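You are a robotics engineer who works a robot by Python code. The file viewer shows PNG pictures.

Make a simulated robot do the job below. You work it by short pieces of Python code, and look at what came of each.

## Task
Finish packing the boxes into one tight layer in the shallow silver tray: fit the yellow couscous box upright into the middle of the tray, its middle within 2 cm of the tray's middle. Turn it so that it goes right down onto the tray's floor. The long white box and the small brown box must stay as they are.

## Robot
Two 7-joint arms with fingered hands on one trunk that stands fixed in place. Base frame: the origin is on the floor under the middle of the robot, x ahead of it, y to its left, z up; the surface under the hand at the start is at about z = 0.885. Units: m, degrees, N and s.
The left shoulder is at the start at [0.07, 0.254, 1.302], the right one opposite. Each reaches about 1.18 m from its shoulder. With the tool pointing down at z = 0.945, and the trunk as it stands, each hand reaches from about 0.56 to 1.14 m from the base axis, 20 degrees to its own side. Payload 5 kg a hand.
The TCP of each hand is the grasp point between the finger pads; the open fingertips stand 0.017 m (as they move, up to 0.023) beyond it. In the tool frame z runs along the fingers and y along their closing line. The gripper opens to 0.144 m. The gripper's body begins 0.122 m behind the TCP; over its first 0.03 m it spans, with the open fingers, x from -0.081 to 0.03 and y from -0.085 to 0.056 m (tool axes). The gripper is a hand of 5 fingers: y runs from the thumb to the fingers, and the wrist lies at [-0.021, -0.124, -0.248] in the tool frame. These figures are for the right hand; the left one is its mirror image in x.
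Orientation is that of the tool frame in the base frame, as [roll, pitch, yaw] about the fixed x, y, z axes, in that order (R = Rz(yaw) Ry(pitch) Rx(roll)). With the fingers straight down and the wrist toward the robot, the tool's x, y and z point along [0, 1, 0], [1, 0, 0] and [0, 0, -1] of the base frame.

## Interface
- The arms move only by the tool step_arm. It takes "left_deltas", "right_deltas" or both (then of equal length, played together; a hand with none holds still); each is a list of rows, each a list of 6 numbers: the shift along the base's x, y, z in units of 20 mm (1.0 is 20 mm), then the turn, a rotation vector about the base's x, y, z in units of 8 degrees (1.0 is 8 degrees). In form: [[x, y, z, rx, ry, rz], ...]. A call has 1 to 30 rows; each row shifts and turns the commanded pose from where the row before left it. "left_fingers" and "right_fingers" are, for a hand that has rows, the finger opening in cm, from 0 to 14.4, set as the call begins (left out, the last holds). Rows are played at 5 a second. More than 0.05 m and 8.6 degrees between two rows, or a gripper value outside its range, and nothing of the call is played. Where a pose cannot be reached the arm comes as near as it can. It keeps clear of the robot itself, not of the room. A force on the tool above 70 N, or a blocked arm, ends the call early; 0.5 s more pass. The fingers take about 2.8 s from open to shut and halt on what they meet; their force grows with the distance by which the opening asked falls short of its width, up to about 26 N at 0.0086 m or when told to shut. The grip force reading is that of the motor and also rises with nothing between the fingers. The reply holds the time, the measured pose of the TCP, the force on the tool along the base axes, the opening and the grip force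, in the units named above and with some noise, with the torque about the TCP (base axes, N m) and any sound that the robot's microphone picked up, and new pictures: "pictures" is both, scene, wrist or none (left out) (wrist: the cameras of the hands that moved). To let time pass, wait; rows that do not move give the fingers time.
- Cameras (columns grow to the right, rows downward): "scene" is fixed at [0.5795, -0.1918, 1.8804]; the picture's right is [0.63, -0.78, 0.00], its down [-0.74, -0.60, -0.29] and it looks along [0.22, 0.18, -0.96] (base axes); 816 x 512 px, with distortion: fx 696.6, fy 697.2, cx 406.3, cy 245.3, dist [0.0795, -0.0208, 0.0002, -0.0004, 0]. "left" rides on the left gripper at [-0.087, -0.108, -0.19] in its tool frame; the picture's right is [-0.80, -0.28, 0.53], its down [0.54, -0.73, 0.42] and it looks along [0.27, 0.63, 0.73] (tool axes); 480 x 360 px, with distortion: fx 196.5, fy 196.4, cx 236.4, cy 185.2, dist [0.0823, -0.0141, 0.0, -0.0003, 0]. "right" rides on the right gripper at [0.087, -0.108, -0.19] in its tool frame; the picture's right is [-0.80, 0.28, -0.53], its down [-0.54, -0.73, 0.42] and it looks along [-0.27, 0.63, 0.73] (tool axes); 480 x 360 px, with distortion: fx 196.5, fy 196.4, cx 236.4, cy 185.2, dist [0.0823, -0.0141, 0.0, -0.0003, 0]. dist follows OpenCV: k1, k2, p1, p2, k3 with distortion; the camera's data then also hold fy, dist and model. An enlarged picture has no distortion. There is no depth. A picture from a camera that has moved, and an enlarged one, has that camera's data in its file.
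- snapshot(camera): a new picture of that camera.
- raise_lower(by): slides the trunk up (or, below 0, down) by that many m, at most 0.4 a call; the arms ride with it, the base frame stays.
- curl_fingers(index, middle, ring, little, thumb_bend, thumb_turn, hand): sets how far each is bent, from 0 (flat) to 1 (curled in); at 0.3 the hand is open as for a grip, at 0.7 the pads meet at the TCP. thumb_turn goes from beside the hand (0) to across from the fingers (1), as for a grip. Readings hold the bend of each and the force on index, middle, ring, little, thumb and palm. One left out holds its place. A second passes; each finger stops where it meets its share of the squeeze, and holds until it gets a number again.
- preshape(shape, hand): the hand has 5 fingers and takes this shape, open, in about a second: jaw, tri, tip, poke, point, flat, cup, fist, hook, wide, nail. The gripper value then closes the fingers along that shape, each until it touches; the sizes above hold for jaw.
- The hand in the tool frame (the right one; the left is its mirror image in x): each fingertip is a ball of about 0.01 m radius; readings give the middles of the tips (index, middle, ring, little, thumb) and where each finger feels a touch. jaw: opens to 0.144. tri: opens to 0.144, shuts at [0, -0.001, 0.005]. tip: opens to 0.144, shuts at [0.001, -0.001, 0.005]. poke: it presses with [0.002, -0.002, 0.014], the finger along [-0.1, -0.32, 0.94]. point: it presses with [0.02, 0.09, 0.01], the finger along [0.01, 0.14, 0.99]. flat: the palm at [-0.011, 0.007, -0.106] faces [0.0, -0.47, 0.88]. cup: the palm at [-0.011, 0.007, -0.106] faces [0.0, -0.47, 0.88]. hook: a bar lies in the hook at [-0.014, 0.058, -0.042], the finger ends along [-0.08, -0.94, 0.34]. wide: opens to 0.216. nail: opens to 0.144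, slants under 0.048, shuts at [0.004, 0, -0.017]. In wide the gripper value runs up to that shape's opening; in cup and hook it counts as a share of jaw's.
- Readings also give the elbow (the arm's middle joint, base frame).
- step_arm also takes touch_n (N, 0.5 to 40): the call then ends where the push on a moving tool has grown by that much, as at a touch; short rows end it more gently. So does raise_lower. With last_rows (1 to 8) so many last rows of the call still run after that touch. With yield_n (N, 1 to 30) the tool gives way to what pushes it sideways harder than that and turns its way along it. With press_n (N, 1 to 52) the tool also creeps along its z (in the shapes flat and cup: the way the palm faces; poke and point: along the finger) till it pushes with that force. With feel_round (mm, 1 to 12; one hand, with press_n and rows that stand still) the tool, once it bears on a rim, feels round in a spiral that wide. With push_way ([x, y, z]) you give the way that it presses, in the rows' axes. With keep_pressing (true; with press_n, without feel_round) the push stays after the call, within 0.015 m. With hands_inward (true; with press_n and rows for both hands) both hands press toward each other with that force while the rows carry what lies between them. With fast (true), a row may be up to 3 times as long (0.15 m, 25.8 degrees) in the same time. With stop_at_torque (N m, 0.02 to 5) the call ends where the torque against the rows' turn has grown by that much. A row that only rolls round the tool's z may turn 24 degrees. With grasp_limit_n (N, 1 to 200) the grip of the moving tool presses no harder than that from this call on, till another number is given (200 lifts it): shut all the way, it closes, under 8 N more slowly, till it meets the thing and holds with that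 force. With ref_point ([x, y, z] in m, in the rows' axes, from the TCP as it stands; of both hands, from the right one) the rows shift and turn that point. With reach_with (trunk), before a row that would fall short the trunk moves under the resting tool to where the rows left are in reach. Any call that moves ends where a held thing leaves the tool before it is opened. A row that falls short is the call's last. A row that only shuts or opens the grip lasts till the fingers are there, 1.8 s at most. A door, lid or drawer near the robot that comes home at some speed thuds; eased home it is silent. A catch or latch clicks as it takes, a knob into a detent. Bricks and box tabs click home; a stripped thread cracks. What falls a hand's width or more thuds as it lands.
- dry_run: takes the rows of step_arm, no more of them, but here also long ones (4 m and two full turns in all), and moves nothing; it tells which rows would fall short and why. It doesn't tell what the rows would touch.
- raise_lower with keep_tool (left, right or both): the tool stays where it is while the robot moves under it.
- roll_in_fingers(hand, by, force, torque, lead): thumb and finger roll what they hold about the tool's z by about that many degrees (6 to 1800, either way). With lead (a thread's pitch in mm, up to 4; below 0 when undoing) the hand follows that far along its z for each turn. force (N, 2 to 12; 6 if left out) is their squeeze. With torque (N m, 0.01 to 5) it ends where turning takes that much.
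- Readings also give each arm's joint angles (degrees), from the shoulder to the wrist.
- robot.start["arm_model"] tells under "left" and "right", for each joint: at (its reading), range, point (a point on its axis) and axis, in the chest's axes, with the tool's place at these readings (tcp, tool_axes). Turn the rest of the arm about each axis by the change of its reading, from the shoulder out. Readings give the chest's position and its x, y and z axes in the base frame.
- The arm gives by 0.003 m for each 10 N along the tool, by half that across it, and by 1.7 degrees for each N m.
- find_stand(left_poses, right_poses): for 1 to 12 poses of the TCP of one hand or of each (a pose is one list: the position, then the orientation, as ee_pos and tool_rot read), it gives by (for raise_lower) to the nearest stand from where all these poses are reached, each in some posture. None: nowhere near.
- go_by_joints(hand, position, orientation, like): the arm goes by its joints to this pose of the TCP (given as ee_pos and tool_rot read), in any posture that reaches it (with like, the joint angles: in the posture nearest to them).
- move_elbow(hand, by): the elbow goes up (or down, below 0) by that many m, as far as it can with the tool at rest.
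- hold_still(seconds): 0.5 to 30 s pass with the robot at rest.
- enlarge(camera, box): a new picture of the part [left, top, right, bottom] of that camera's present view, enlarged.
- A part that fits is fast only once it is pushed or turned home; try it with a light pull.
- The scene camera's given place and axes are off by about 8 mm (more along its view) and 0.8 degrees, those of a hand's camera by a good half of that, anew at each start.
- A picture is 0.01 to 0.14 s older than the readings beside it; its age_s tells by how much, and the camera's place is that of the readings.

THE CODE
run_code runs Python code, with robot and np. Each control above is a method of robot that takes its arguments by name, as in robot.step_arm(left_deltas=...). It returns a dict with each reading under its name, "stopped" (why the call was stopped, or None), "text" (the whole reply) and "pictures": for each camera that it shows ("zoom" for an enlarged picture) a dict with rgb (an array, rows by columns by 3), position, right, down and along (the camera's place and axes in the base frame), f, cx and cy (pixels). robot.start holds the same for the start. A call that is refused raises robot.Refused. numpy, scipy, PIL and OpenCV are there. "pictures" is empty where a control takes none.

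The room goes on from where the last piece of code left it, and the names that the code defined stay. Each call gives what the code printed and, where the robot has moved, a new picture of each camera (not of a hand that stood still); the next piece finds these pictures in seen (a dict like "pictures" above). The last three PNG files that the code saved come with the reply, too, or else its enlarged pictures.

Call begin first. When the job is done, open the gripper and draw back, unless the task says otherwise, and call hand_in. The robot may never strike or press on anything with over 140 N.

Request:
begin()

```text
The code runs in /workdir/runs/start0.
clock: 0.0
left_ee_pos: [0.7836, 0.2417, 1.1702]
left_tool_rot: [-179.9, 0.0, 90.1]
left_force: [-0.5, -0.1, 0.4]
left_ft_torque: [-0.02, 0.02, 0.0]
left_width: 0.1436
left_finger_force: 0.1
left_shape: jaw
left_bend: [0.3, 0.3, 0.3, 0.3, 0.3, 0.97]
left_finger forces: [0.0, 0.0, 0.0, 0.0, 0.0, 0.0]
left_fingertips: [[-0.009, 0.0811, 0.0048], [0.0155, 0.0817, 0.0057], [0.0394, 0.0827, -0.0001], [0.0608, 0.0796, -0.0271], [0.0003, -0.0835, 0.0022]]
left_joint angles: [65.2, 38.8, -39.4, 106.6, 47.8, -101.9, 41.9]
left_elbow: [0.4259, 0.5319, 1.1674]
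right_ee_pos: [0.7393, -0.3865, 1.1584]
right_tool_rot: [-180.0, 0.0, 90.0]
right_force: [0.5, -0.5, -1.1]
right_ft_torque: [0.0, 0.0, 0.03]
right_width: 0.1437
right_finger_force: 0.1
right_shape: jaw
right_bend: [0.3, 0.3, 0.3, 0.3, 0.3, 0.97]
right_finger forces: [0.1, 0.0, 0.0, 0.0, 0.0, 0.1]
right_fingertips: [[0.009, 0.081, 0.0055], [-0.0154, 0.0818, 0.0061], [-0.0393, 0.0827, -0.0007], [-0.0612, 0.0803, -0.0265], [0.0004, -0.0825, 0.0032]]
right_joint angles: [51.7, 49.4, -22.0, 110.8, 52.0, -100.5, 30.4]
right_elbow: [0.3364, -0.6006, 1.1327]
trunk travel left (down, up): [-0.4, 0.54]
chest position: [0.008, -0.0013, 1.3014]
chest axes: [[1.0, -0.0002, -0.0059], [0.0002, 1.0, 0.0006], [0.0059, -0.0006, 1.0]]
at 0 s; pictures: scene, right, left
```

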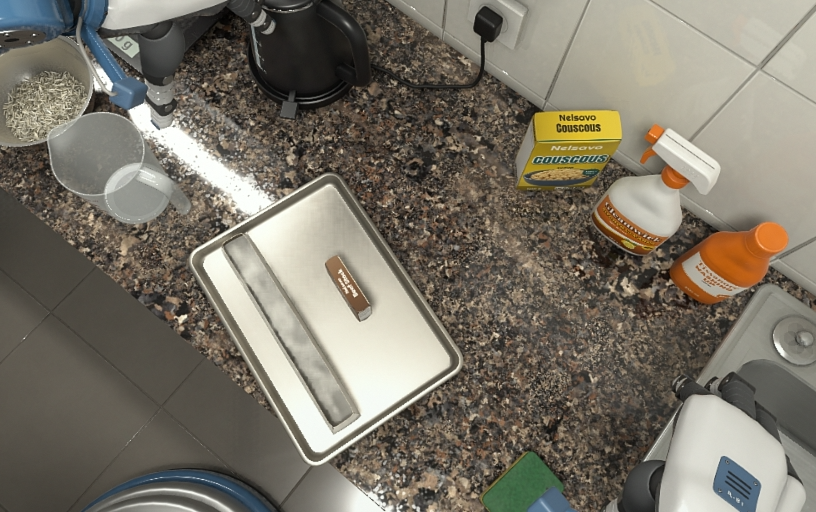

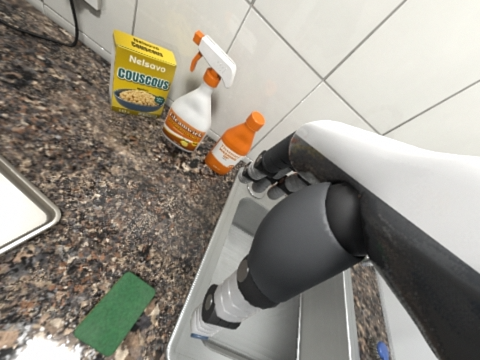

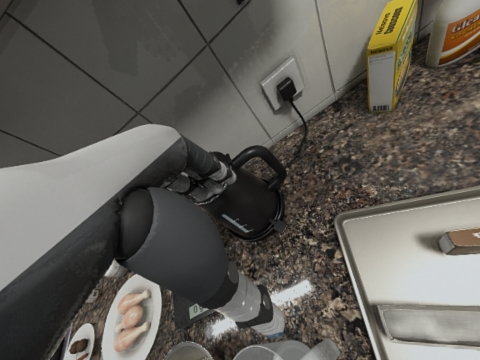

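```python
import numpy as np, cv2
from PIL import Image
print(robot.start.keys())
for k,v in robot.start['pictures'].items():
    print(k,{a:(b if a!='rgb' else b.shape) for a,b in v.items()})
z1=robot.enlarge(camera='scene',box=[170,160,480,480])
z2=robot.enlarge(camera='scene',box=[490,90,660,220])
for z in (z1,z2):
    print({a:(b if a!='rgb' else b.shape) for a,b in z['pictures']['zoom'].items()})
print(robot.start['arm_model'])
```

```text
dict_keys(['stopped', 'text', 'clock', 'left_ee_pos', 'left_tool_rot', 'left_force', 'left_ft_torque', 'left_width', 'left_finger_force', 'left_shape', 'left_bend', 'left_finger forces', 'left_fingertips', 'left_joint angles', 'left_elbow', 'right_ee_pos', 'right_tool_rot', 'right_force', 'right_ft_torque', 'right_width', 'right_finger_force', 'right_shape', 'right_bend', 'right_finger forces', 'right_fingertips', 'right_joint angles', 'right_elbow', 'trunk travel left (down, up)', 'chest position', 'chest axes', 'pictures', 'arm_model'])
scene {'position': array([ 0.5795, -0.1918,  1.8804]), 'right': array([ 0.6316, -0.7753,  0.    ]), 'down': array([-0.7426, -0.605 , -0.2872]), 'along': array([ 0.2227,  0.1814, -0.9579]), 'f': 696.6, 'cx': 406.3, 'cy': 245.3, 'fy': 697.2, 'dist': array([ 0.0795, -0.0208,  0.0002, -0.0004,  0.    ]), 'model': 'radial', 'age_s': 0.103, 'rgb': (512, 816, 3)}
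right {'position': array([ 0.631 , -0.3003,  1.3472]), 'right': array([ 0.2846, -0.7961,  0.534 ]), 'down': array([-0.7266, -0.5425, -0.4215]), 'along': array([ 0.6253, -0.2681, -0.7329]), 'f': 196.5, 'cx': 236.4, 'cy': 185.2, 'fy': 196.4, 'dist': array([ 0.0823, -0.0141,  0.    , -0.0003,  0.    ]), 'model': 'radial', 'age_s': 0.044, 'rgb': (360, 480, 3)}
left {'position': array([0.6742, 0.1531, 1.3615]), 'right': array([-0.2844, -0.7964, -0.5336]), 'down': array([-0.7268,  0.5422, -0.4219]), 'along': array([ 0.6253,  0.2678, -0.7329]), 'f': 196.5, 'cx': 236.4, 'cy': 185.2, 'fy': 196.4, 'dist': array([ 0.0823, -0.0141,  0.    , -0.0003,  0.    ]), 'model': 'radial', 'age_s': 0.053, 'rgb': (360, 480, 3)}
{'position': array([ 0.5795, -0.1918,  1.8804]), 'right': array([ 0.6316, -0.7753,  0.    ]), 'down': array([-0.7426, -0.605 , -0.2872]), 'along': array([ 0.2227,  0.1814, -0.9579]), 'f': 1119.5, 'cx': 536.8, 'cy': 136.6, 'age_s': 0.103, 'rgb': (510, 816, 3)}
{'position': array([ 0.5795, -0.1918,  1.8804]), 'right': array([ 0.6316, -0.7753,  0.    ]), 'down': array([-0.7426, -0.605 , -0.2872]), 'along': array([ 0.2227,  0.1814, -0.9579]), 'f': 2745.6, 'cx': -251.5, 'cy': 608.8, 'age_s': 0.103, 'rgb': (510, 816, 3)}
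{'left': {'at': [65.17, 38.84, -39.45, 106.63, 47.83, -101.88, 41.93], 'range': [[-66.0, 170.0], [-23.0, 147.0], [-147.0, 147.0], [2.0, 144.0], [-164.0, 164.0], [-115.0, 115.0], [-172.0, 172.0]], 'point': [[0.0623, 0.1724, 0.0007], [0.0623, 0.2545, 0.0007], [0.1618, 0.3425, -0.0447], [0.418, 0.5305, -0.1317], [0.5112, 0.4563, -0.0532], [0.6438, 0.2644, 0.1254], [0.6773, 0.2644, 0.0818]], 'axis': [[0.0, -1.0, 0.0006], [0.4146, 0.0005, 0.91], [-0.7088, -0.6269, 0.3233], [0.1773, -0.6019, -0.7786], [-0.4513, 0.6533, -0.6078], [-0.5292, -0.7444, -0.4072], [-0.6102, 0.0004, 0.7923]], 'slides': [False, False, False, False, False, False, False], 'tcp': [0.7707, 0.2429, -0.1215], 'tool_axes': [[-0.0003, 1.0, -0.0008], [0.9999, 0.0003, 0.0105], [0.0105, -0.0008, -0.9999]]}, 'right': {'at': [51.69, 49.41, -22.02, 110.78, 52.0, -100.47, 30.39], 'range': [[-66.0, 170.0], [-23.0, 147.0], [-147.0, 147.0], [2.0, 144.0], [-164.0, 164.0], [-115.0, 115.0], [-172.0, 172.0]], 'point': [[0.0623, -0.1709, 0.0009], [0.0623, -0.253, 0.001], [0.1343, -0.3596, -0.0552], [0.3303, -0.5999, -0.1667], [0.4346, -0.553, -0.0815], [0.5995, -0.4067, 0.1127], [0.6331, -0.4068, 0.0692]], 'axis': [[0.0, -1.0, 0.0006], [-0.6153, -0.0004, -0.7883], [0.5129, -0.7596, -0.3999], [-0.3242, -0.6028, 0.7291], [0.5612, 0.4979, 0.6612], [0.4005, -0.8624, 0.3095], [0.6103, -0.0008, -0.7921]], 'slides': [False, False, False, False, False, False, False], 'tcp': [0.7264, -0.3857, -0.1342], 'tool_axes': [[0.0002, 1.0, -0.0009], [0.9999, -0.0002, 0.0107], [0.0107, -0.0009, -0.9999]]}}
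at 0 s; pictures: 002_zoom.png, 003_zoom.png
```

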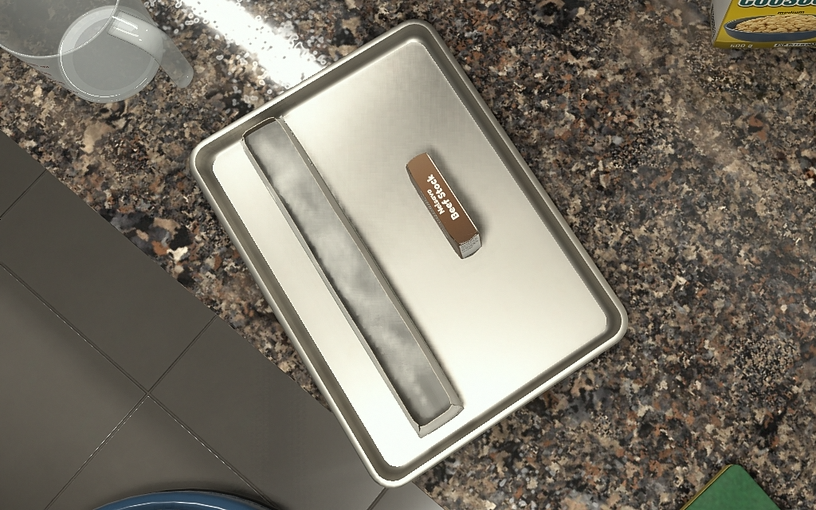

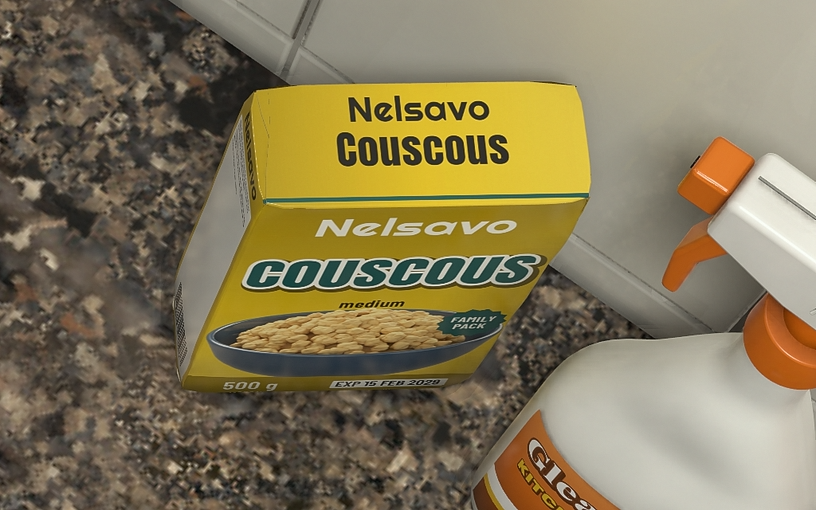

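```python
from scipy.spatial.transform import Rotation as Rot
np.set_printoptions(precision=4,suppress=True)
def ray(p,u,v):
    f=p['f'];fy=p.get('fy',f)
    if 'dist' in p and p['dist'] is not None:
        K=np.array([[f,0,p['cx']],[0,fy,p['cy']],[0,0,1]])
        x,y=cv2.undistortPoints(np.array([[[u,v]]],float),K,np.array(p['dist'],float))[0,0]
    else:
        x,y=(u-p['cx'])/f,(v-p['cy'])/fy
    d=p['along']+x*p['right']+y*p['down']
    return np.array(p['position']),d/np.linalg.norm(d)
def onz(p,u,v,z):
    o,d=ray(p,u,v);return o+d*(z-o[2])/d[2]
def proj(p,P):
    P=np.array(P,float)-p['position']
    x,y=P@p['right']/(P@p['along']),P@p['down']/(P@p['along'])
    if 'dist' in p and p['dist'] is not None:
        k1,k2,p1,p2,k3=p['dist'];r=x*x+y*y;s=1+k1*r+k2*r*r+k3*r**3
        x,y=x*s+2*p1*x*y+p2*(r+2*x*x),y*s+p1*(r+2*y*y)+2*p2*x*y
    return np.array([p['cx']+p['f']*x,p['cy']+p.get('fy',p['f'])*y])
def tri(obs):
    A=np.zeros((3,3));b=np.zeros(3)
    for p,u,v in obs:
        o,d=ray(p,u,v);M=np.eye(3)-np.outer(d,d);A+=M;b+=M@o
    X=np.linalg.solve(A,b)
    return X,[np.round(proj(p,X)-[u,v],1) for p,u,v in obs]
Z1=z1['pictures']['zoom'];Z2=z2['pictures']['zoom']
S0=robot.start['pictures']
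print('tray rim')
for uv in [(187,157),(415,13),(634,327),(381,494)]: print(onz(Z1,*uv,0.91))
print('couscous bottom')
for uv in [(182,389),(466,386),(173,300)]: print(onz(Z2,*uv,0.885))
for h in [1.03,1.05,1.07]:
    print(h,[onz(Z2,*uv,h) for uv in [(254,91),(578,84),(590,197),(262,202)]])
zs=[]
zs.append(robot.enlarge(camera='scene',box=[290,235,420,335]))
zs.append(robot.enlarge(camera='left',box=[300,170,480,360]))
zs.append(robot.enlarge(camera='right',box=[90,20,220,130]))
```

```text
tray rim
[0.5914 0.2239 0.91  ]
[0.8267 0.1566 0.91  ]
[ 0.7253 -0.181   0.91  ]
[ 0.4849 -0.1029  0.91  ]
couscous bottom
[ 0.9861 -0.0774  0.885 ]
[ 1.0567 -0.1621  0.885 ]
[ 1.0138 -0.0525  0.885 ]
1.03 [array([ 1.0303, -0.0481,  1.03  ]), array([ 1.1026, -0.1327,  1.03  ]), array([ 1.07  , -0.1597,  1.03  ]), array([ 0.9984, -0.0747,  1.03  ])]
1.05 [array([ 1.0197, -0.0514,  1.05  ]), array([ 1.0903, -0.134 ,  1.05  ]), array([ 1.0585, -0.1605,  1.05  ]), array([ 0.9885, -0.0775,  1.05  ])]
1.07 [array([ 1.0091, -0.0548,  1.07  ]), array([ 1.078 , -0.1354,  1.07  ]), array([ 1.0469, -0.1612,  1.07  ]), array([ 0.9787, -0.0802,  1.07  ])]
at 0 s; pictures: 004_zoom.png, 005_zoom.png, 006_zoom.png
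```

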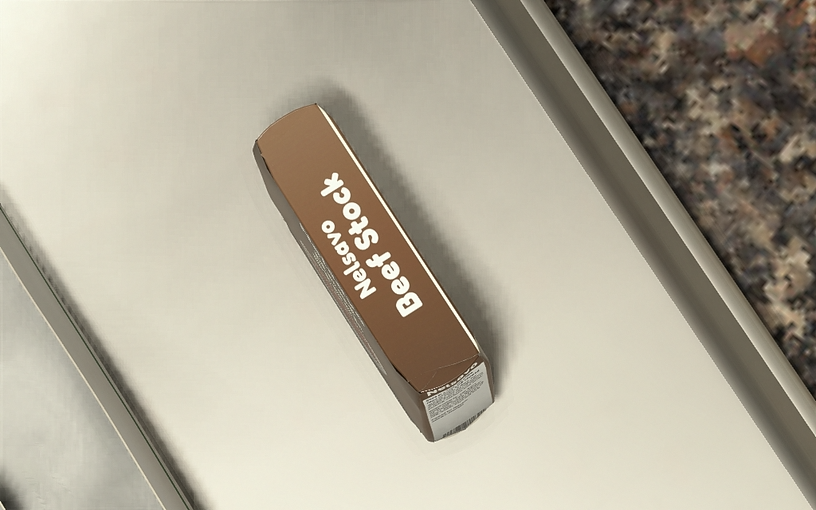

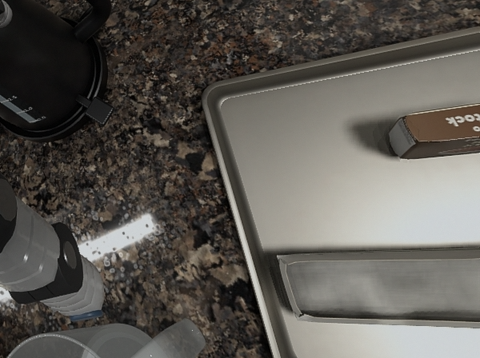

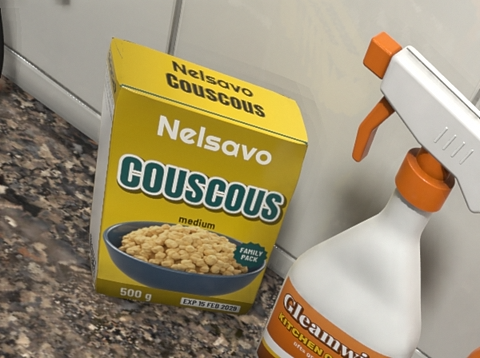

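```python
Z3,Z4,Z5=[z['pictures']['zoom'] for z in zs]
print('couscous top corners')
for a,b in [((254,91),(112,38)),((578,84),(297,101)),((590,197),(308,143)),((262,202),(119,85)),((182,389),(95,291)),((466,386),(248,315))]:
    print(tri([(Z2,*a),(Z5,*b)]))
print('brown')
print(tri([(Z3,256,141),(Z4,417,144)]))
print(tri([(Z3,318,103),(Z4,404,116)]))
for uv in [(256,141),(318,103),(480,352),(418,394)]: print('top',onz(Z3,*uv,0.93))
for uv in [(432,442),(494,403)]: print('bot',onz(Z3,*uv,0.888))
print('white')
print(tri([(Z1,243,134),(Z4,299,317)]))
print(tri([(Z1,281,115),(Z4,277,256)]))
for uv in [(243,134),(281,115),(462,405),(419,428)]: print('top',onz(Z1,*uv,0.93))
print('tray')
print(tri([(Z1,415,16),(Z4,206,88)]))
z6=robot.enlarge(camera='scene',box=[200,215,330,310])
z7=robot.enlarge(camera='scene',box=[280,360,400,450])
z8=robot.enlarge(camera='left',box=[360,200,480,360])
```

```text
couscous top corners
(array([ 1.0199, -0.0578,  1.0585]), [array([20.5, -1.4]), array([-13.2,  -2.6])])
(array([ 1.0869, -0.1416,  1.0621]), [array([24.,  3.]), array([-11.9,  -3.8])])
(array([ 1.0542, -0.1675,  1.0638]), [array([23.1,  3.6]), array([-11.6,  -3.6])])
(array([ 0.9885, -0.0836,  1.0592]), [array([20.1, -1.3]), array([-13.2,  -2.3])])
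(array([ 0.9895, -0.083 ,  0.8895]), [array([18.7, -2.1]), array([-11. ,  -0.1])])
(array([ 1.0564, -0.1693,  0.8945]), [array([21.2,  2.4]), array([-10.1,  -1.8])])
brown
(array([0.7034, 0.0463, 0.9838]), [array([ 6.2, -6.2]), array([2.6, 3.2])])
(array([0.7211, 0.0398, 0.9867]), [array([ 6.1, -6.8]), array([2.8, 3.1])])
top [0.7084 0.0607 0.93  ]
top [0.7275 0.0545 0.93  ]
top [ 0.702  -0.0256  0.93  ]
top [ 0.6825 -0.02    0.93  ]
bot [ 0.6791 -0.0244  0.888 ]
bot [ 0.6987 -0.0308  0.888 ]
white
(array([0.6384, 0.1768, 0.9638]), [array([ 3.3, -1.5]), array([1.3, 5.4])])
(array([0.6735, 0.1667, 0.9557]), [array([ 4. , -2.7]), array([2.4, 6.2])])
top [0.6377 0.1917 0.93  ]
top [0.672  0.1777 0.93  ]
top [ 0.5818 -0.1102  0.93  ]
top [ 0.5454 -0.0947  0.93  ]
tray
(array([0.8121, 0.1352, 0.9663]), [array([ 0.9, -2. ]), array([1.6, 1.5])])
at 0 s; pictures: 007_zoom.png, 008_zoom.png, 009_zoom.png
```

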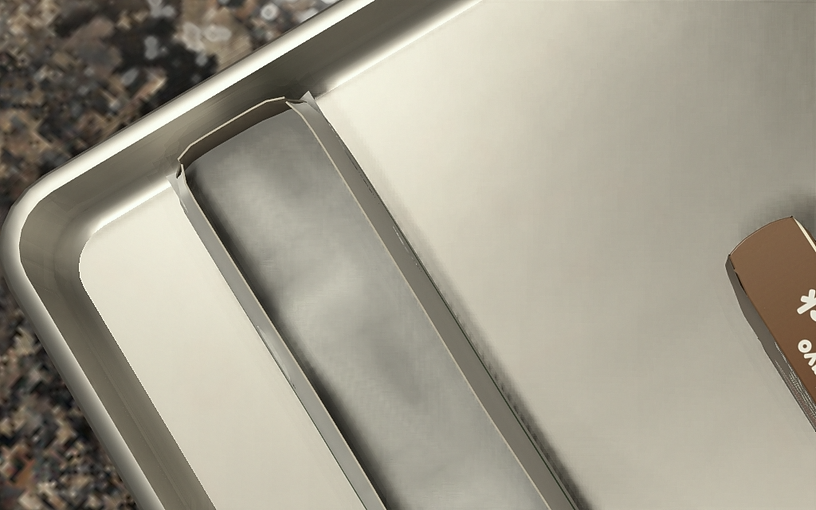

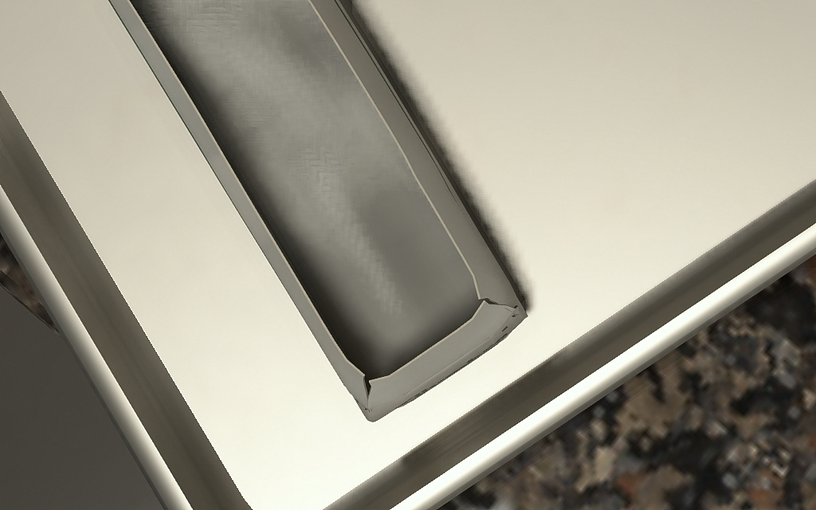

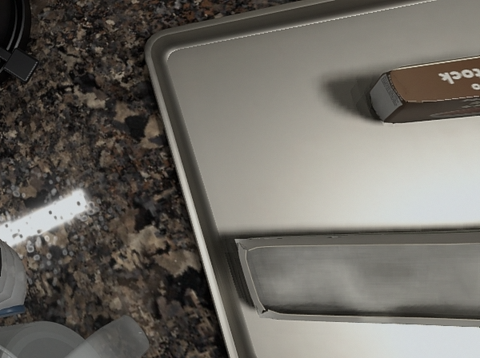

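```python
Z6,Z7,Z8=[z['pictures']['zoom'] for z in (z6,z7,z8)]
for uv in [(172,0),(283,80),(552,266),(655,334)]: print('wall',onz(Z2,*uv,0.885))
for a,b in [((720,137),(382,33)),((667,290),(356,161)),((678,190),(364,62))]:
    print('spray',tri([(Z2,*a),(Z5,*b)]))
def Rof(rpy): return Rot.from_euler('xyz',rpy,degrees=True)
def toolR(yaw,lean=0,side=0):
    # yaw: heading of tool y from base x; lean>0: fingers point forward
    return Rot.from_euler('z',yaw,degrees=True)*Rot.from_euler('y',-lean,degrees=True)*Rot.from_euler('x',side,degrees=True)*Rof([180,0,90])
cur=dict(robot.start)
def upd(r):
    global cur
    cur={**cur,**r};return r
def rows_to(hand,pos,R=None,step=0.02,ang=5,n=None,frm=None):
    p0=np.array(cur[hand+'_ee_pos']) if frm is None else frm[0]
    R0=Rof(cur[hand+'_tool_rot']) if frm is None else frm[1]
    d=np.array(pos)-p0
    rv=np.zeros(3) if R is None else np.degrees((R*R0.inv()).as_rotvec())
    if n is None: n=int(max(1,np.ceil(np.linalg.norm(d)/step),np.ceil(np.linalg.norm(rv)/ang)))
    return [list(map(float,np.r_[d/n/0.02,rv/n/8]))]*n
for hand in ['right','left']:
  for lean in [0,15,30]:
    for z in [1.035,1.12]:
        r=robot.dry_run(**{hand+'_deltas':rows_to(hand,[1.03,-0.102,z],toolR(38.5,lean),n=1)})
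        print(hand,lean,z,r['text'])
```

```text
wall [1.1191 0.0263 0.885 ]
wall [ 1.1184 -0.0297  0.885 ]
wall [ 1.1196 -0.1594  0.885 ]
wall [ 1.1211 -0.2068  0.885 ]
spray (array([ 1.0387, -0.1889,  1.1579]), [array([22.6,  4.7]), array([-11.7,  -4.8])])
spray (array([ 1.0249, -0.2053,  1.0947]), [array([24.6,  5.6]), array([-12.4,  -4.4])])
spray (array([ 1.0245, -0.1891,  1.1457]), [array([24.1,  4.9]), array([-12.8,  -5. ])])
right 0 1.035 every row is in reach
right fingertips at the last pose, as now bent (base frame): [[1.087, -0.044, 1.031], [1.104, -0.063, 1.03], [1.119, -0.081, 1.036], [1.13, -0.1, 1.062], [0.965, -0.153, 1.033]]
right 0 1.12 every row is in reach
right fingertips at the last pose, as now bent (base frame): [[1.087, -0.044, 1.116], [1.104, -0.063, 1.115], [1.119, -0.081, 1.121], [1.13, -0.1, 1.147], [0.965, -0.153, 1.118]]
right 15 1.035 every row is in reach
right fingertips at the last pose, as now bent (base frame): [[1.086, -0.045, 1.052], [1.103, -0.064, 1.052], [1.116, -0.082, 1.058], [1.123, -0.106, 1.082], [0.967, -0.151, 1.012]]
right 15 1.12 every row is in reach
right fingertips at the last pose, as now bent (base frame): [[1.086, -0.045, 1.137], [1.103, -0.064, 1.137], [1.116, -0.082, 1.143], [1.123, -0.106, 1.167], [0.967, -0.151, 1.097]]
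right 30 1.035 every row is in reach
right fingertips at the last pose, as now bent (base frame): [[1.081, -0.05, 1.073], [1.097, -0.068, 1.072], [1.11, -0.088, 1.078], [1.111, -0.115, 1.099], [0.974, -0.146, 0.992]]
right 30 1.12 every row is in reach
right fingertips at the last pose, as now bent (base frame): [[1.081, -0.05, 1.158], [1.097, -0.068, 1.157], [1.11, -0.088, 1.163], [1.111, -0.115, 1.184], [0.974, -0.146, 1.077]]
left 0 1.035 left hand would fall short: row 1 (row 1: the arm is stretched; short by 0.044 m and 4.0 degrees; no clear posture reaches the last pose from here; it does with the tool turned by [-24.0, -19.0, 0.0] degrees about the base axes; with reach_with the robot looks for a place from which the rows are in reach)
left fingertips at the last pose, as now bent (base frame): [[1.099, -0.058, 1.032], [1.084, -0.038, 1.031], [1.07, -0.019, 1.037], [1.054, -0.004, 1.064], [0.965, -0.153, 1.034]]
left 0 1.12 left hand would fall short: row 1 (row 1: the arm is stretched; short by 0.045 m and 4.0 degrees; no clear posture reaches the last pose from here; it does with the tool turned by [-24.0, -19.0, 0.0] degrees about the base axes; with reach_with the robot looks for a place from which the rows are in reach)
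left fingertips at the last pose, as now bent (base frame): [[1.099, -0.058, 1.117], [1.084, -0.038, 1.116], [1.07, -0.019, 1.122], [1.054, -0.004, 1.149], [0.965, -0.153, 1.119]]
left 15 1.035 left hand would fall short: row 1 (row 1: joint 2 at its end (1 is at the shoulder); short by 0.019 m and 2.0 degrees; no clear posture reaches the last pose from here; it does with the tool turned by [-23.0, -18.0, -8.0] degrees about the base axes; with reach_with the robot looks for a place from which the rows are in reach)
left fingertips at the last pose, as now bent (base frame): [[1.097, -0.059, 1.053], [1.083, -0.039, 1.053], [1.068, -0.021, 1.059], [1.047, -0.01, 1.084], [0.967, -0.151, 1.013]]
left 15 1.12 left hand would fall short: row 1 (row 1: joint 2 at its end (1 is at the shoulder); short by 0.017 m and 2.0 degrees; no clear posture reaches the last pose from here; it does with the tool turned by [-3.0, -29.0, -6.0] degrees about the base axes; with reach_with the robot looks for a place from which the rows are in reach)
left fingertips at the last pose, as now bent (base frame): [[1.097, -0.059, 1.138], [1.083, -0.039, 1.138], [1.068, -0.021, 1.144], [1.047, -0.01, 1.169], [0.967, -0.151, 1.098]]
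left 30 1.035 left hand would fall short: row 1 (row 1: joint 2 at its end (1 is at the shoulder); short by 0.009 m and 1.0 degrees; no clear posture reaches the last pose from here; it does with the tool turned by [-20.0, -16.0, -15.0] degrees about the base axes; with reach_with the robot looks for a place from which the rows are in reach)
left fingertips at the last pose, as now bent (base frame): [[1.092, -0.063, 1.073], [1.078, -0.043, 1.073], [1.062, -0.026, 1.079], [1.035, -0.019, 1.101], [0.974, -0.145, 0.993]]
left 30 1.12 left hand would fall short: row 1 (row 1: joint 2 at its end (1 is at the shoulder); short by 0.004 m and 0.0 degrees; no clear posture reaches the last pose from here; it does with the tool turned by [-1.0, -28.0, -11.0] degrees about the base axes; with reach_with the robot looks for a place from which the rows are in reach)
left fingertips at the last pose, as now bent (base frame): [[1.092, -0.063, 1.158], [1.078, -0.043, 1.158], [1.062, -0.026, 1.164], [1.035, -0.019, 1.186], [0.974, -0.145, 1.078]]
at 0 s; pictures: scene
```

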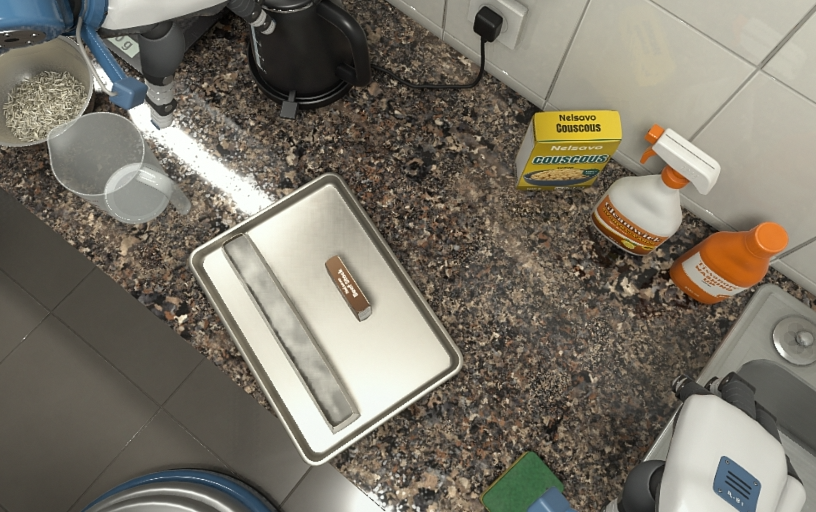

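```python
def toolR2(yaw,side):
    # side>0: the wrist leans toward the tool's +x (left)
    return Rot.from_euler('z',yaw,degrees=True)*Rot.from_euler('x',-side,degrees=True)*Rof([180,0,90])
print(toolR2(38.5,25).as_matrix())
for side in [15,20,25,30,35,40]:
    R=toolR2(38.5,side)
    r=robot.dry_run(left_deltas=rows_to('left',[1.032,-0.104,1.03],R,n=1))
    print(side,r['text'].split('\n')[0])
    R2=toolR2(-17.4,side)
    r=robot.dry_run(left_deltas=rows_to('left',[0.66,0.03,1.035],R2,n=1))
    print('   place',r['text'].split('\n')[0])
    poses=[[1.032,-0.104,1.03,*R.as_euler('xyz',degrees=True)],[1.02,-0.09,1.10,*R.as_euler('xyz',degrees=True)],[0.66,0.03,1.035,*R2.as_euler('xyz',degrees=True)],[0.66,0.03,1.15,*R2.as_euler('xyz',degrees=True)]]
    print('   ',robot.find_stand(left_poses=[list(map(float,p)) for p in poses])['text'])
```

```text
[[-0.5642  0.7826  0.2631]
 [ 0.7093  0.6225 -0.3307]
 [-0.4226  0.     -0.9063]]
15 every row is in reach
   place every row is in reach
    by: None
20 every row is in reach
   place every row is in reach
    by: None
25 every row is in reach
   place every row is in reach
    by: None
30 every row is in reach
   place every row is in reach
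    by: 0.0
35 every row is in reach
   place every row is in reach
    by: 0.0
40 every row is in reach
   place every row is in reach
    by: 0.0
at 0 s; pictures: scene
```

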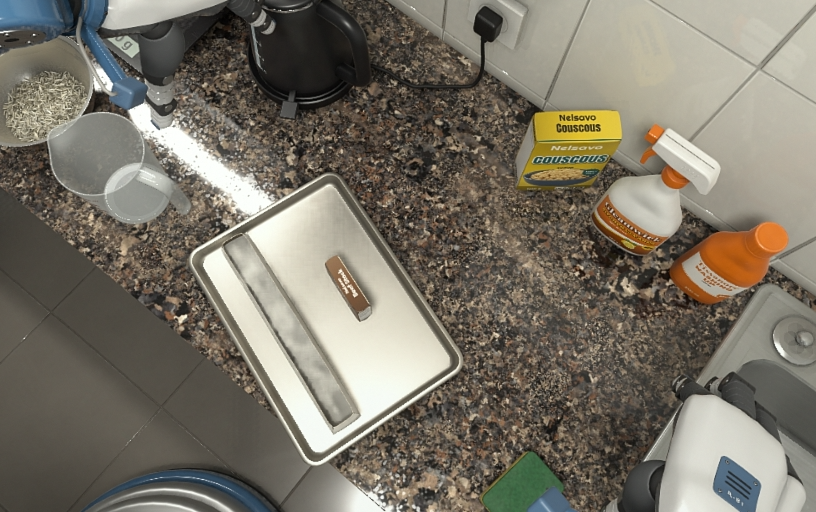

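```python
views=[]
def show(r,hand='left'):
    print('stopped',r['stopped'],'| pos',r[hand+'_ee_pos'],'rot',r[hand+'_tool_rot'],'F',r[hand+'_force'],'T',r[hand+'_ft_torque'],'w',r[hand+'_width'],'gf',r[hand+'_finger_force'],'elbow',r[hand+'_elbow'],'q',r[hand+'_joint angles'])
def move(hand,pos,R=None,step=0.02,ang=5,n=None,tail=1,**kw):
    rows=rows_to(hand,pos,R,step,ang,n)
    rows=rows+[[0]*6]*min(tail,30-len(rows))
    d=robot.dry_run(**{hand+'_deltas':rows})
    if 'every row is in reach' not in d['text']:
        print('NOT MOVED',d['text']);return None
    r=upd(robot.step_arm(**{hand+'_deltas':rows},**kw));show(r,hand);return r
def grab(cam):
    upd(robot.hold_still(seconds=0.5))
    p=robot.snapshot(camera=cam)['pictures'][cam];return p
views.append(S0['left'])
move('left',[0.68,0.10,1.19],toolR2(-17.4,30))
views.append(grab('left'))
```

```text
stopped None | pos [0.6794, 0.1012, 1.1913] rot [-179.9, 29.9, 72.6] F [-0.4, 0.4, -0.5] T [0.02, 0.0, 0.0] w 0.1436 gf 0.1 elbow [0.4034, 0.504, 1.0874] q [52.7, 34.4, -25.0, 116.3, 69.1, -91.3, 47.4]
at 3 s; pictures: scene, left
```

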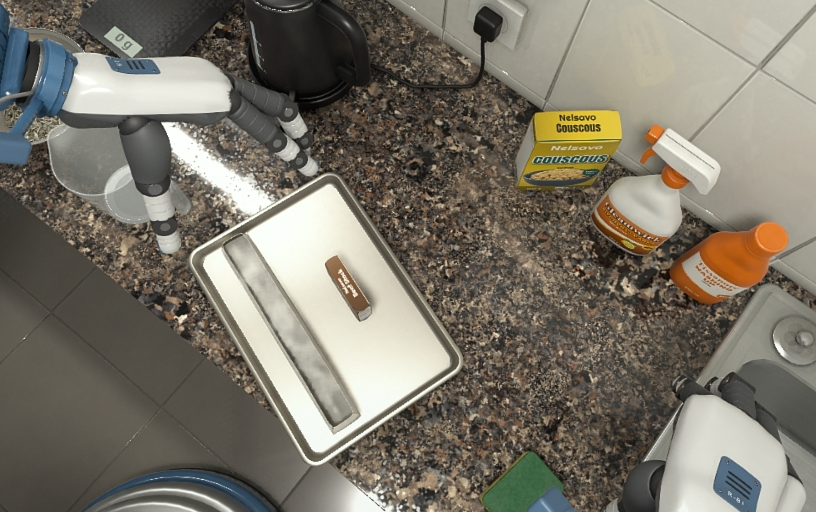

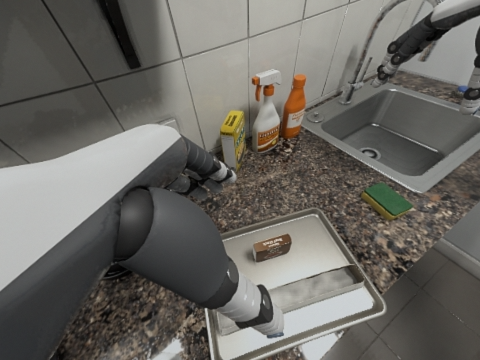

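```python
def zoom(cam,box):
    return robot.enlarge(camera=cam,box=box)['pictures']['zoom']
LZ=[]
LZ.append(zoom('left',[195,190,405,360]))
LZ.append(zoom('left',[200,60,340,190]))
print('wall thing',[ (lambda o,d:o+d*(1.12-o[0])/d[0])(*ray(views[-1],*uv)) for uv in [(133,67),(105,0)]])
r=upd(robot.raise_lower(by=0.08,keep_tool='left'));show(r);show(r,'right')
```

```text
wall thing [array([1.12  , 0.0771, 1.2335]), array([1.12  , 0.0743, 1.3361])]
stopped None | pos [0.6793, 0.1015, 1.1909] rot [-179.9, 29.9, 72.6] F [-0.2, -0.7, 0.3] T [-0.03, 0.06, 0.01] w 0.1436 gf 0.1 elbow [0.3628, 0.5169, 1.1238] q [44.2, 35.9, -26.0, 117.7, 65.2, -85.2, 44.1]
stopped None | pos [0.7408, -0.3875, 1.238] rot [-179.9, 0.0, 90.0] F [0.4, 0.6, 0.2] T [-0.04, 0.02, -0.03] w 0.1437 gf 0.0 elbow [0.3371, -0.599, 1.2132] q [51.9, 49.3, -22.0, 110.6, 52.0, -100.7, 30.3]
at 5 s; pictures: scene, right, 047_zoom.png, 048_zoom.png
```

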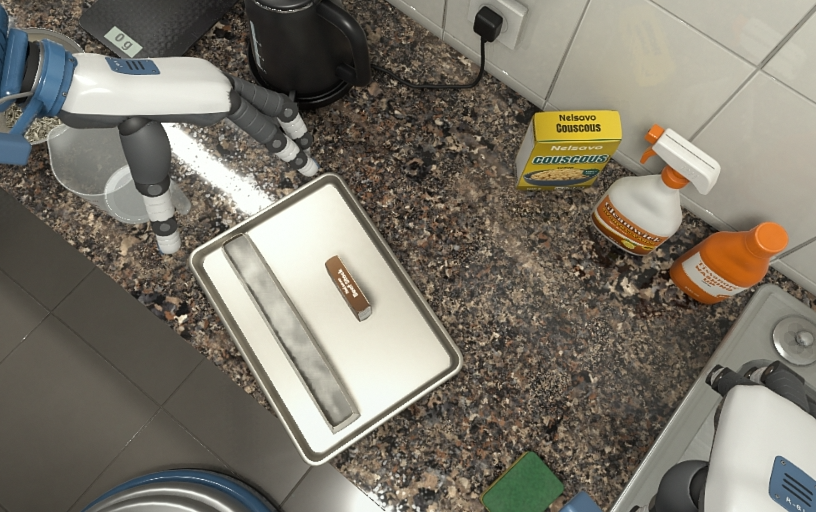

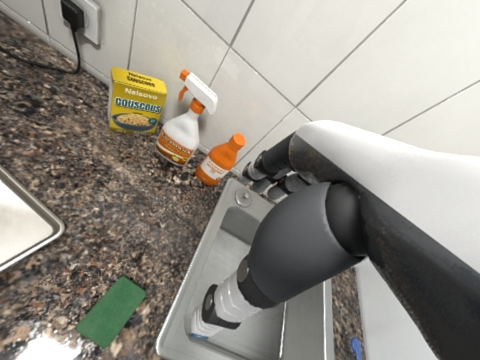

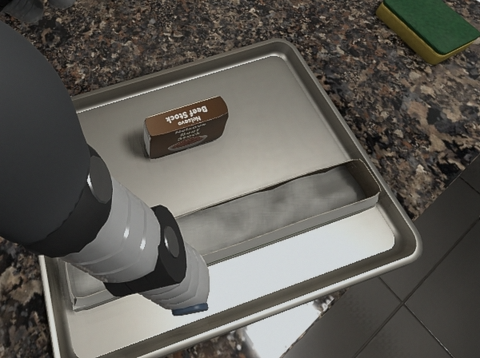

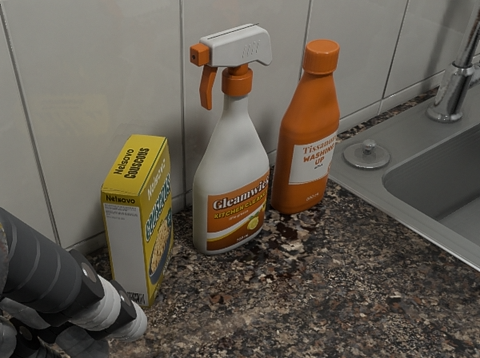

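```python
V=[('left',Z4),('left',Z8),('left',LZ[0]),('left',LZ[1]),('right',seen['right']),('right',S0['right']),('left',views[0]),('left',views[1])]
move('left',[0.76,0.13,1.20],toolR2(10,30))
p=grab('left');V.append(('left',p))
LZ.append(zoom('left',[240,170,480,360]));V.append(('left',LZ[-1]))
move('left',[0.88,0.03,1.17],toolR2(38.5,30))
p=grab('left');V.append(('left',p))
LZ.append(zoom('left',[240,170,480,360]));V.append(('left',LZ[-1]))
LZ.append(zoom('left',[220,60,400,220]));V.append(('left',LZ[-1]))
```

```text
stopped None | pos [0.7598, 0.1286, 1.2015] rot [180.0, 30.1, 100.0] F [0.5, -0.4, 0.2] T [-0.01, -0.01, -0.02] w 0.1437 gf 0.1 elbow [0.3841, 0.4998, 1.13] q [47.1, 33.4, -28.4, 116.3, 44.4, -89.7, 65.7]
stopped None | pos [0.8787, 0.0328, 1.1699] rot [180.0, 30.0, 128.2] F [0.3, 0.4, 0.7] T [-0.01, -0.01, 0.02] w 0.1437 gf 0.1 elbow [0.4591, 0.3504, 1.1405] q [54.9, 14.9, -41.4, 98.2, 14.3, -96.7, 89.1]
at 10 s; pictures: scene, left, 055_zoom.png, 060_zoom.png, 061_zoom.png
```

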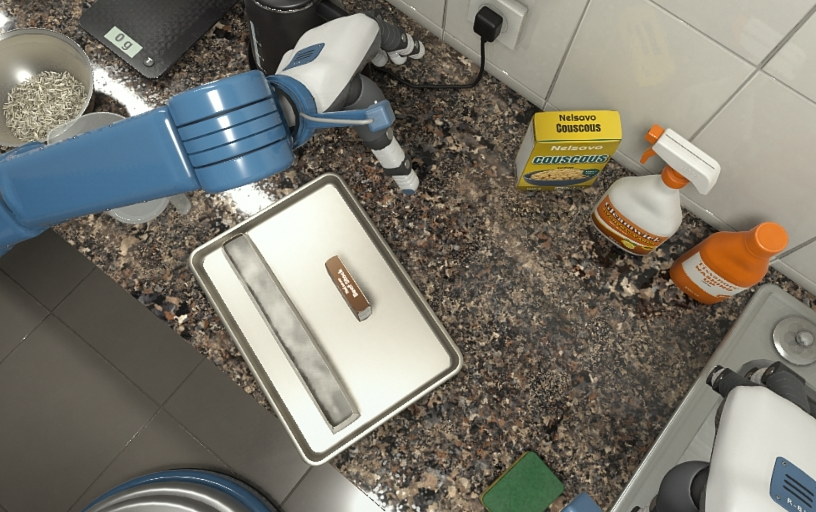

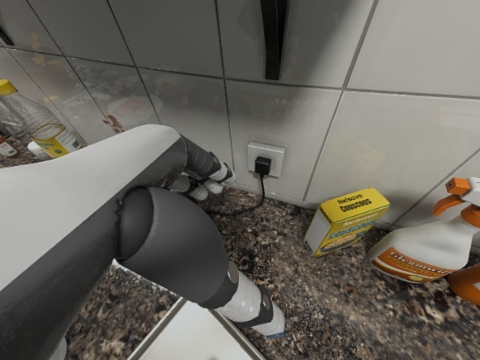

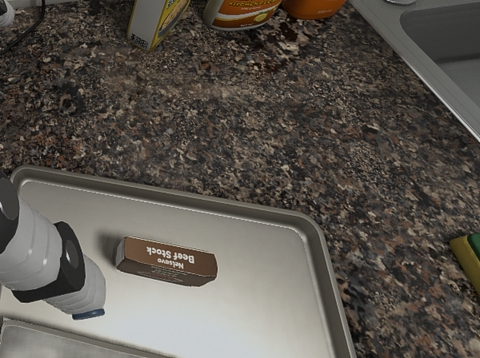

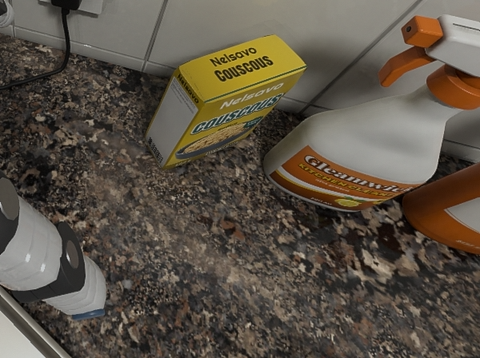

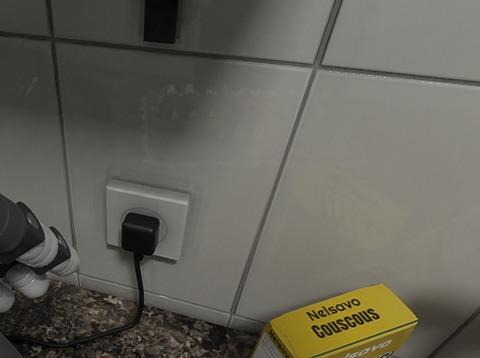

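```python
pl=V[-3][1]
def onx(p,u,v,x):
    o,d=ray(p,u,v);return o+d*(x-o[0])/d[0]
print(pl['position'],[onx(pl,*uv,1.12) for uv in [(272,80),(272,0),(240,0),(470,0),(10,45)]])
def projN(p,P):
    P=P-p['position'];z=P@p['along']
    x,y=P@p['right']/z,P@p['down']/z
    if 'dist' in p and p['dist'] is not None:
        k1,k2,p1,p2,k3=p['dist'];r=x*x+y*y;s=1+k1*r+k2*r*r+k3*r**3
        bad=r>2.6
        x,y=x*s+2*p1*x*y+p2*(r+2*x*x),y*s+p1*(r+2*y*y)+2*p2*x*y
        z=np.where(bad,-1,z)
    u=p['cx']+p['f']*x;v=p['cy']+p.get('fy',p['f'])*y
    return np.where(z>0,u,-1e3),np.where(z>0,v,-1e3)
res=0.0015;X0,Y0=0.45,-0.45;NX,NY=460,560
gx,gy=np.meshgrid(X0+res*np.arange(NX),Y0+res*np.arange(NY))
def rect(p,z=0.885):
    u,v=projN(p,np.stack([gx,gy,np.full_like(gx,z)],-1))
    g=cv2.cvtColor(p['rgb'],cv2.COLOR_RGB2GRAY)
    im=cv2.remap(g,u.astype('f4'),v.astype('f4'),cv2.INTER_LINEAR).astype('f4')
    ok=(u>1)&(v>1)&(u<g.shape[1]-2)&(v<g.shape[0]-2)
    return cv2.GaussianBlur(im,(0,0),1.0)-cv2.GaussianBlur(im,(0,0),6),ok
SC=S0['scene']
ref,okr=rect(SC)
M=[]
h=16;s=22
for k,(cam,p) in enumerate(V):
    im,ok=rect(p);c=0
    for j in range(h+s,NY-h-s,20):
        for i in range(h+s,NX-h-s,20):
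            if not ok[j-h:j+h+1,i-h:i+h+1].all() or not okr[j-h:j+h+1,i-h:i+h+1].all(): continue
            x,y=gx[j,i],gy[j,i]
            if x>1.08: continue
            a=(x-0.657)*.954-(y-.024)*.299;b=(x-0.657)*.299+(y-.024)*.954
            if abs(a)<0.16 and abs(b)<0.21: continue
            t=im[j-h:j+h+1,i-h:i+h+1]
            if t.std()<4: continue
            cc=cv2.matchTemplate(ref[j-h-s:j+h+s+1,i-h-s:i+h+s+1],t,cv2.TM_CCOEFF_NORMED)
            b_,a_=np.unravel_index(cc.argmax(),cc.shape)
            if cc.max()<0.7 or min(a_,b_)==0 or max(a_,b_)==2*s: continue
            da=0.5*(cc[b_,a_-1]-cc[b_,a_+1])/(cc[b_,a_-1]-2*cc[b_,a_]+cc[b_,a_+1])
            db=0.5*(cc[b_-1,a_]-cc[b_+1,a_])/(cc[b_-1,a_]-2*cc[b_,a_]+cc[b_+1,a_])
            Ps=[x+(a_+da-s)*res,y+(b_+db-s)*res,0.885]
            M.append((k,proj(p,[x,y,0.885]),proj(SC,Ps),np.array(Ps[:2])-[x,y]));c+=1
    dd=np.array([m[3] for m in M if m[0]==k])
    print(k,cam,c,np.median(dd,0) if c else None)
```

```text
[ 0.7827 -0.0219  1.3788] [array([1.12  , 0.0605, 1.2321]), array([1.12  , 0.0686, 1.324 ]), array([1.12  , 0.1119, 1.3245]), array([ 1.12  , -0.1279,  1.317 ]), array([1.12  , 0.7042, 1.235 ])]
0 left 40 [-0.0105  0.0173]
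1 left 12 [-0.0099  0.0158]
2 left 42 [-0.0105  0.0162]
3 left 65 [-0.0141  0.0236]
4 right 165 [-0.0079  0.0102]
5 right 154 [-0.0085  0.0105]
6 left 112 [-0.0115  0.0201]
7 left 153 [-0.0137  0.0199]
8 left 179 [-0.0132  0.0187]
9 left 166 [-0.0121  0.0199]
10 left 87 [-0.0148  0.0185]
11 left 76 [-0.0143  0.0203]
12 left 4 [-0.0201  0.0145]
at 10 s; pictures: none, as the robot has not moved
```

```python
from scipy.optimize import least_squares
def corr(p,c):
    B=np.stack([p['right'],p['down'],p['along']],1)
    U,_,Vt=np.linalg.svd(B);B=U@Vt
    B2=B@Rot.from_rotvec(c[3:]).as_matrix()
    q=dict(p);q['position']=p['position']+B@c[:3];q['right'],q['down'],q['along']=B2.T
    return q
def normpt(p,uv):
    o,d=ray(p,*uv);return [d@p['right']/(d@p['along']),d@p['down']/(d@p['along'])]
Mk=np.array([m[0] for m in M]);Mw=np.array([normpt(V[m[0]][1],m[1]) for m in M]);Ms=np.array([normpt(SC,m[2]) for m in M])
def hit(p,n,z):
    d=p['along']+n[:,:1]*p['right']+n[:,1:]*p['down']
    return (p['position']+d*((z-p['position'][2])/d[:,2:]))[:,:2]
def resid(x,raw=False):
    cs={'scene':x[:6],'left':x[6:12],'right':x[12:18]};z=x[18]
    S=hit(corr(SC,cs['scene']),Ms,z);W=np.zeros_like(S)
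    for k,(cam,p) in enumerate(V):
        W[Mk==k]=hit(corr(p,cs[cam]),Mw[Mk==k],z)
    if raw: return S-W
    sg=np.r_[[.005,.005,.008],[.009]*3,[.003]*3,[.005]*3,[.003]*3,[.005]*3,.004]
    return np.r_[((S-W)/0.003).ravel(),(x-np.r_[np.zeros(18),0.885])/sg]
sol=least_squares(resid,np.r_[np.zeros(18),0.885],loss='soft_l1',x_scale=0.005)
x=sol.x;print(x[:6],x[6:12],x[12:18],x[18]);e=resid(x,True)
for k in range(len(V)): print(k,np.median(e[Mk==k],0),np.median(np.abs(e[Mk==k])))
C={'scene':x[:6],'left':x[6:12],'right':x[12:18]};ZC=x[18]
cS=lambda p:corr(p,C['scene']);cL=lambda p:corr(p,C['left']);cR=lambda p:corr(p,C['right'])
print('couscous')
for a,b,c in [((254,91),(112,38),(178,68)),((578,84),(297,101),(275,35)),((590,197),(308,143),(306,67)),((262,202),(119,85),(201,103)),((182,389),(95,291),(163,168))]:
    print(tri([(cS(Z2),*a),(cR(Z5),*b),(cL(LZ[3]),*c)]))
print('brown',tri([(cS(Z3),256,141),(cL(Z4),417,144)]),tri([(cS(Z3),318,103),(cL(Z4),404,116)]))
print('white',tri([(cS(Z7),480,299),(cL(LZ[0]),355,160)]),tri([(cS(Z7),368,380),(cL(LZ[0]),379,194)]))
```

```text
[ 0.0017 -0.0001 -0.0079  0.0021  0.0179  0.0002] [-0.0012 -0.0006  0.0133 -0.0059 -0.0019 -0.0056] [ 0.0033  0.0005  0.0142  0.0061 -0.0012 -0.003 ] 0.8803116049488819
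0 [ 0.0009 -0.0001] 0.0006318325915855572
1 [ 0.001  -0.0002] 0.0006103488402615098
2 [0.0005 0.    ] 0.0002795035841712118
3 [0.0006 0.0002] 0.00037685111508783953
4 [ 0.0001 -0.0002] 0.00019350834281839369
5 [-0.0001  0.0001] 0.00017803378433031702
6 [-0.  0.] 0.0002877767192411007
7 [-0.0004  0.    ] 0.0003042829190037996
8 [-0.0002 -0.0004] 0.00034881849753924665
9 [0.0003 0.    ] 0.00018590610709301458
10 [-0.0001 -0.0001] 0.00015231816617899963
11 [-0.0001  0.0005] 0.00031177676969493945
12 [-0.0001  0.0003] 0.0001473245289732028
couscous
(array([ 1.0358, -0.0649,  1.0498]), [array([-0.2,  2. ]), array([-0.8,  0.4]), array([ 0.2, -1.1])])
(array([ 1.108 , -0.1489,  1.0503]), [array([-0.1,  1.6]), array([-1.2,  0.8]), array([ 0.5, -1.3])])
(array([ 1.0756, -0.175 ,  1.0508]), [array([-0.9, -0.3]), array([-1.2,  1.2]), array([ 1.1, -1. ])])
(array([ 1.0052, -0.09  ,  1.0487]), [array([-1.5, -1.1]), array([-1.5,  1.4]), array([ 1.4, -0.9])])
(array([ 1.0051, -0.0924,  0.8828]), [array([ 0.9, -2.4]), array([ 1. , -0.2]), array([-0.4,  1.2])])
brown (array([0.7179, 0.0428, 0.9494]), [array([-2.7,  2.5]), array([-1. , -1.3])]) (array([0.7367, 0.036 , 0.9517]), [array([-1.6,  1.7]), array([-0.7, -0.8])])
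white (array([ 0.589 , -0.116 ,  0.9284]), [array([ 1.6, -1.9]), array([0.5, 0.5])]) (array([ 0.5574, -0.1075,  0.9285]), [array([-2. ,  2.1]), array([-0.6, -0.6])])
at 10 s; pictures: none, as the robot has not moved
```

```python
def tips(hand):
    return np.array(cur[hand+'_ee_pos'])+Rof(cur[hand+'_tool_rot']).apply(np.array(cur[hand+'_fingertips']))
def draw(p,pts,name,rad=None,lines=None):
    im=p['rgb'].copy()
    for P in pts:
        u=proj(p,P);rr=3 if rad is None else rad*p['f']/((P-p['position'])@p['along'])
        cv2.circle(im,tuple(np.round(u*16).astype(int)),int(rr*16),(255,0,0),1,cv2.LINE_AA,4)
    for A,B in (lines or []):
        cv2.line(im,tuple(np.round(proj(p,A)*16).astype(int)),tuple(np.round(proj(p,B)*16).astype(int)),(0,255,0),1,cv2.LINE_AA,4)
    Image.fromarray(im).save(name)
zt=zoom('scene',[330,10,470,210])
draw(cS(zt),tips('left'),'a.png',0.01)
zt2=zoom('left',[150,130,330,350])
draw(cL(zt2),tips('left'),'b.png',0.01)
for uv in [(172,0),(283,80),(552,266),(655,334)]: print('wall',onz(cS(Z2),*uv,ZC))
ZT=zoom('scene',[170,160,480,480]);Image.fromarray(ZT['rgb']).resize((1632,1020),Image.LANCZOS).save('c.png')
```

```text
wall [1.1412 0.0123 0.8803]
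wall [ 1.1405 -0.0445  0.8803]
wall [ 1.1418 -0.1764  0.8803]
wall [ 1.1435 -0.2248  0.8803]
at 10 s; pictures: a.png, b.png, c.png
```

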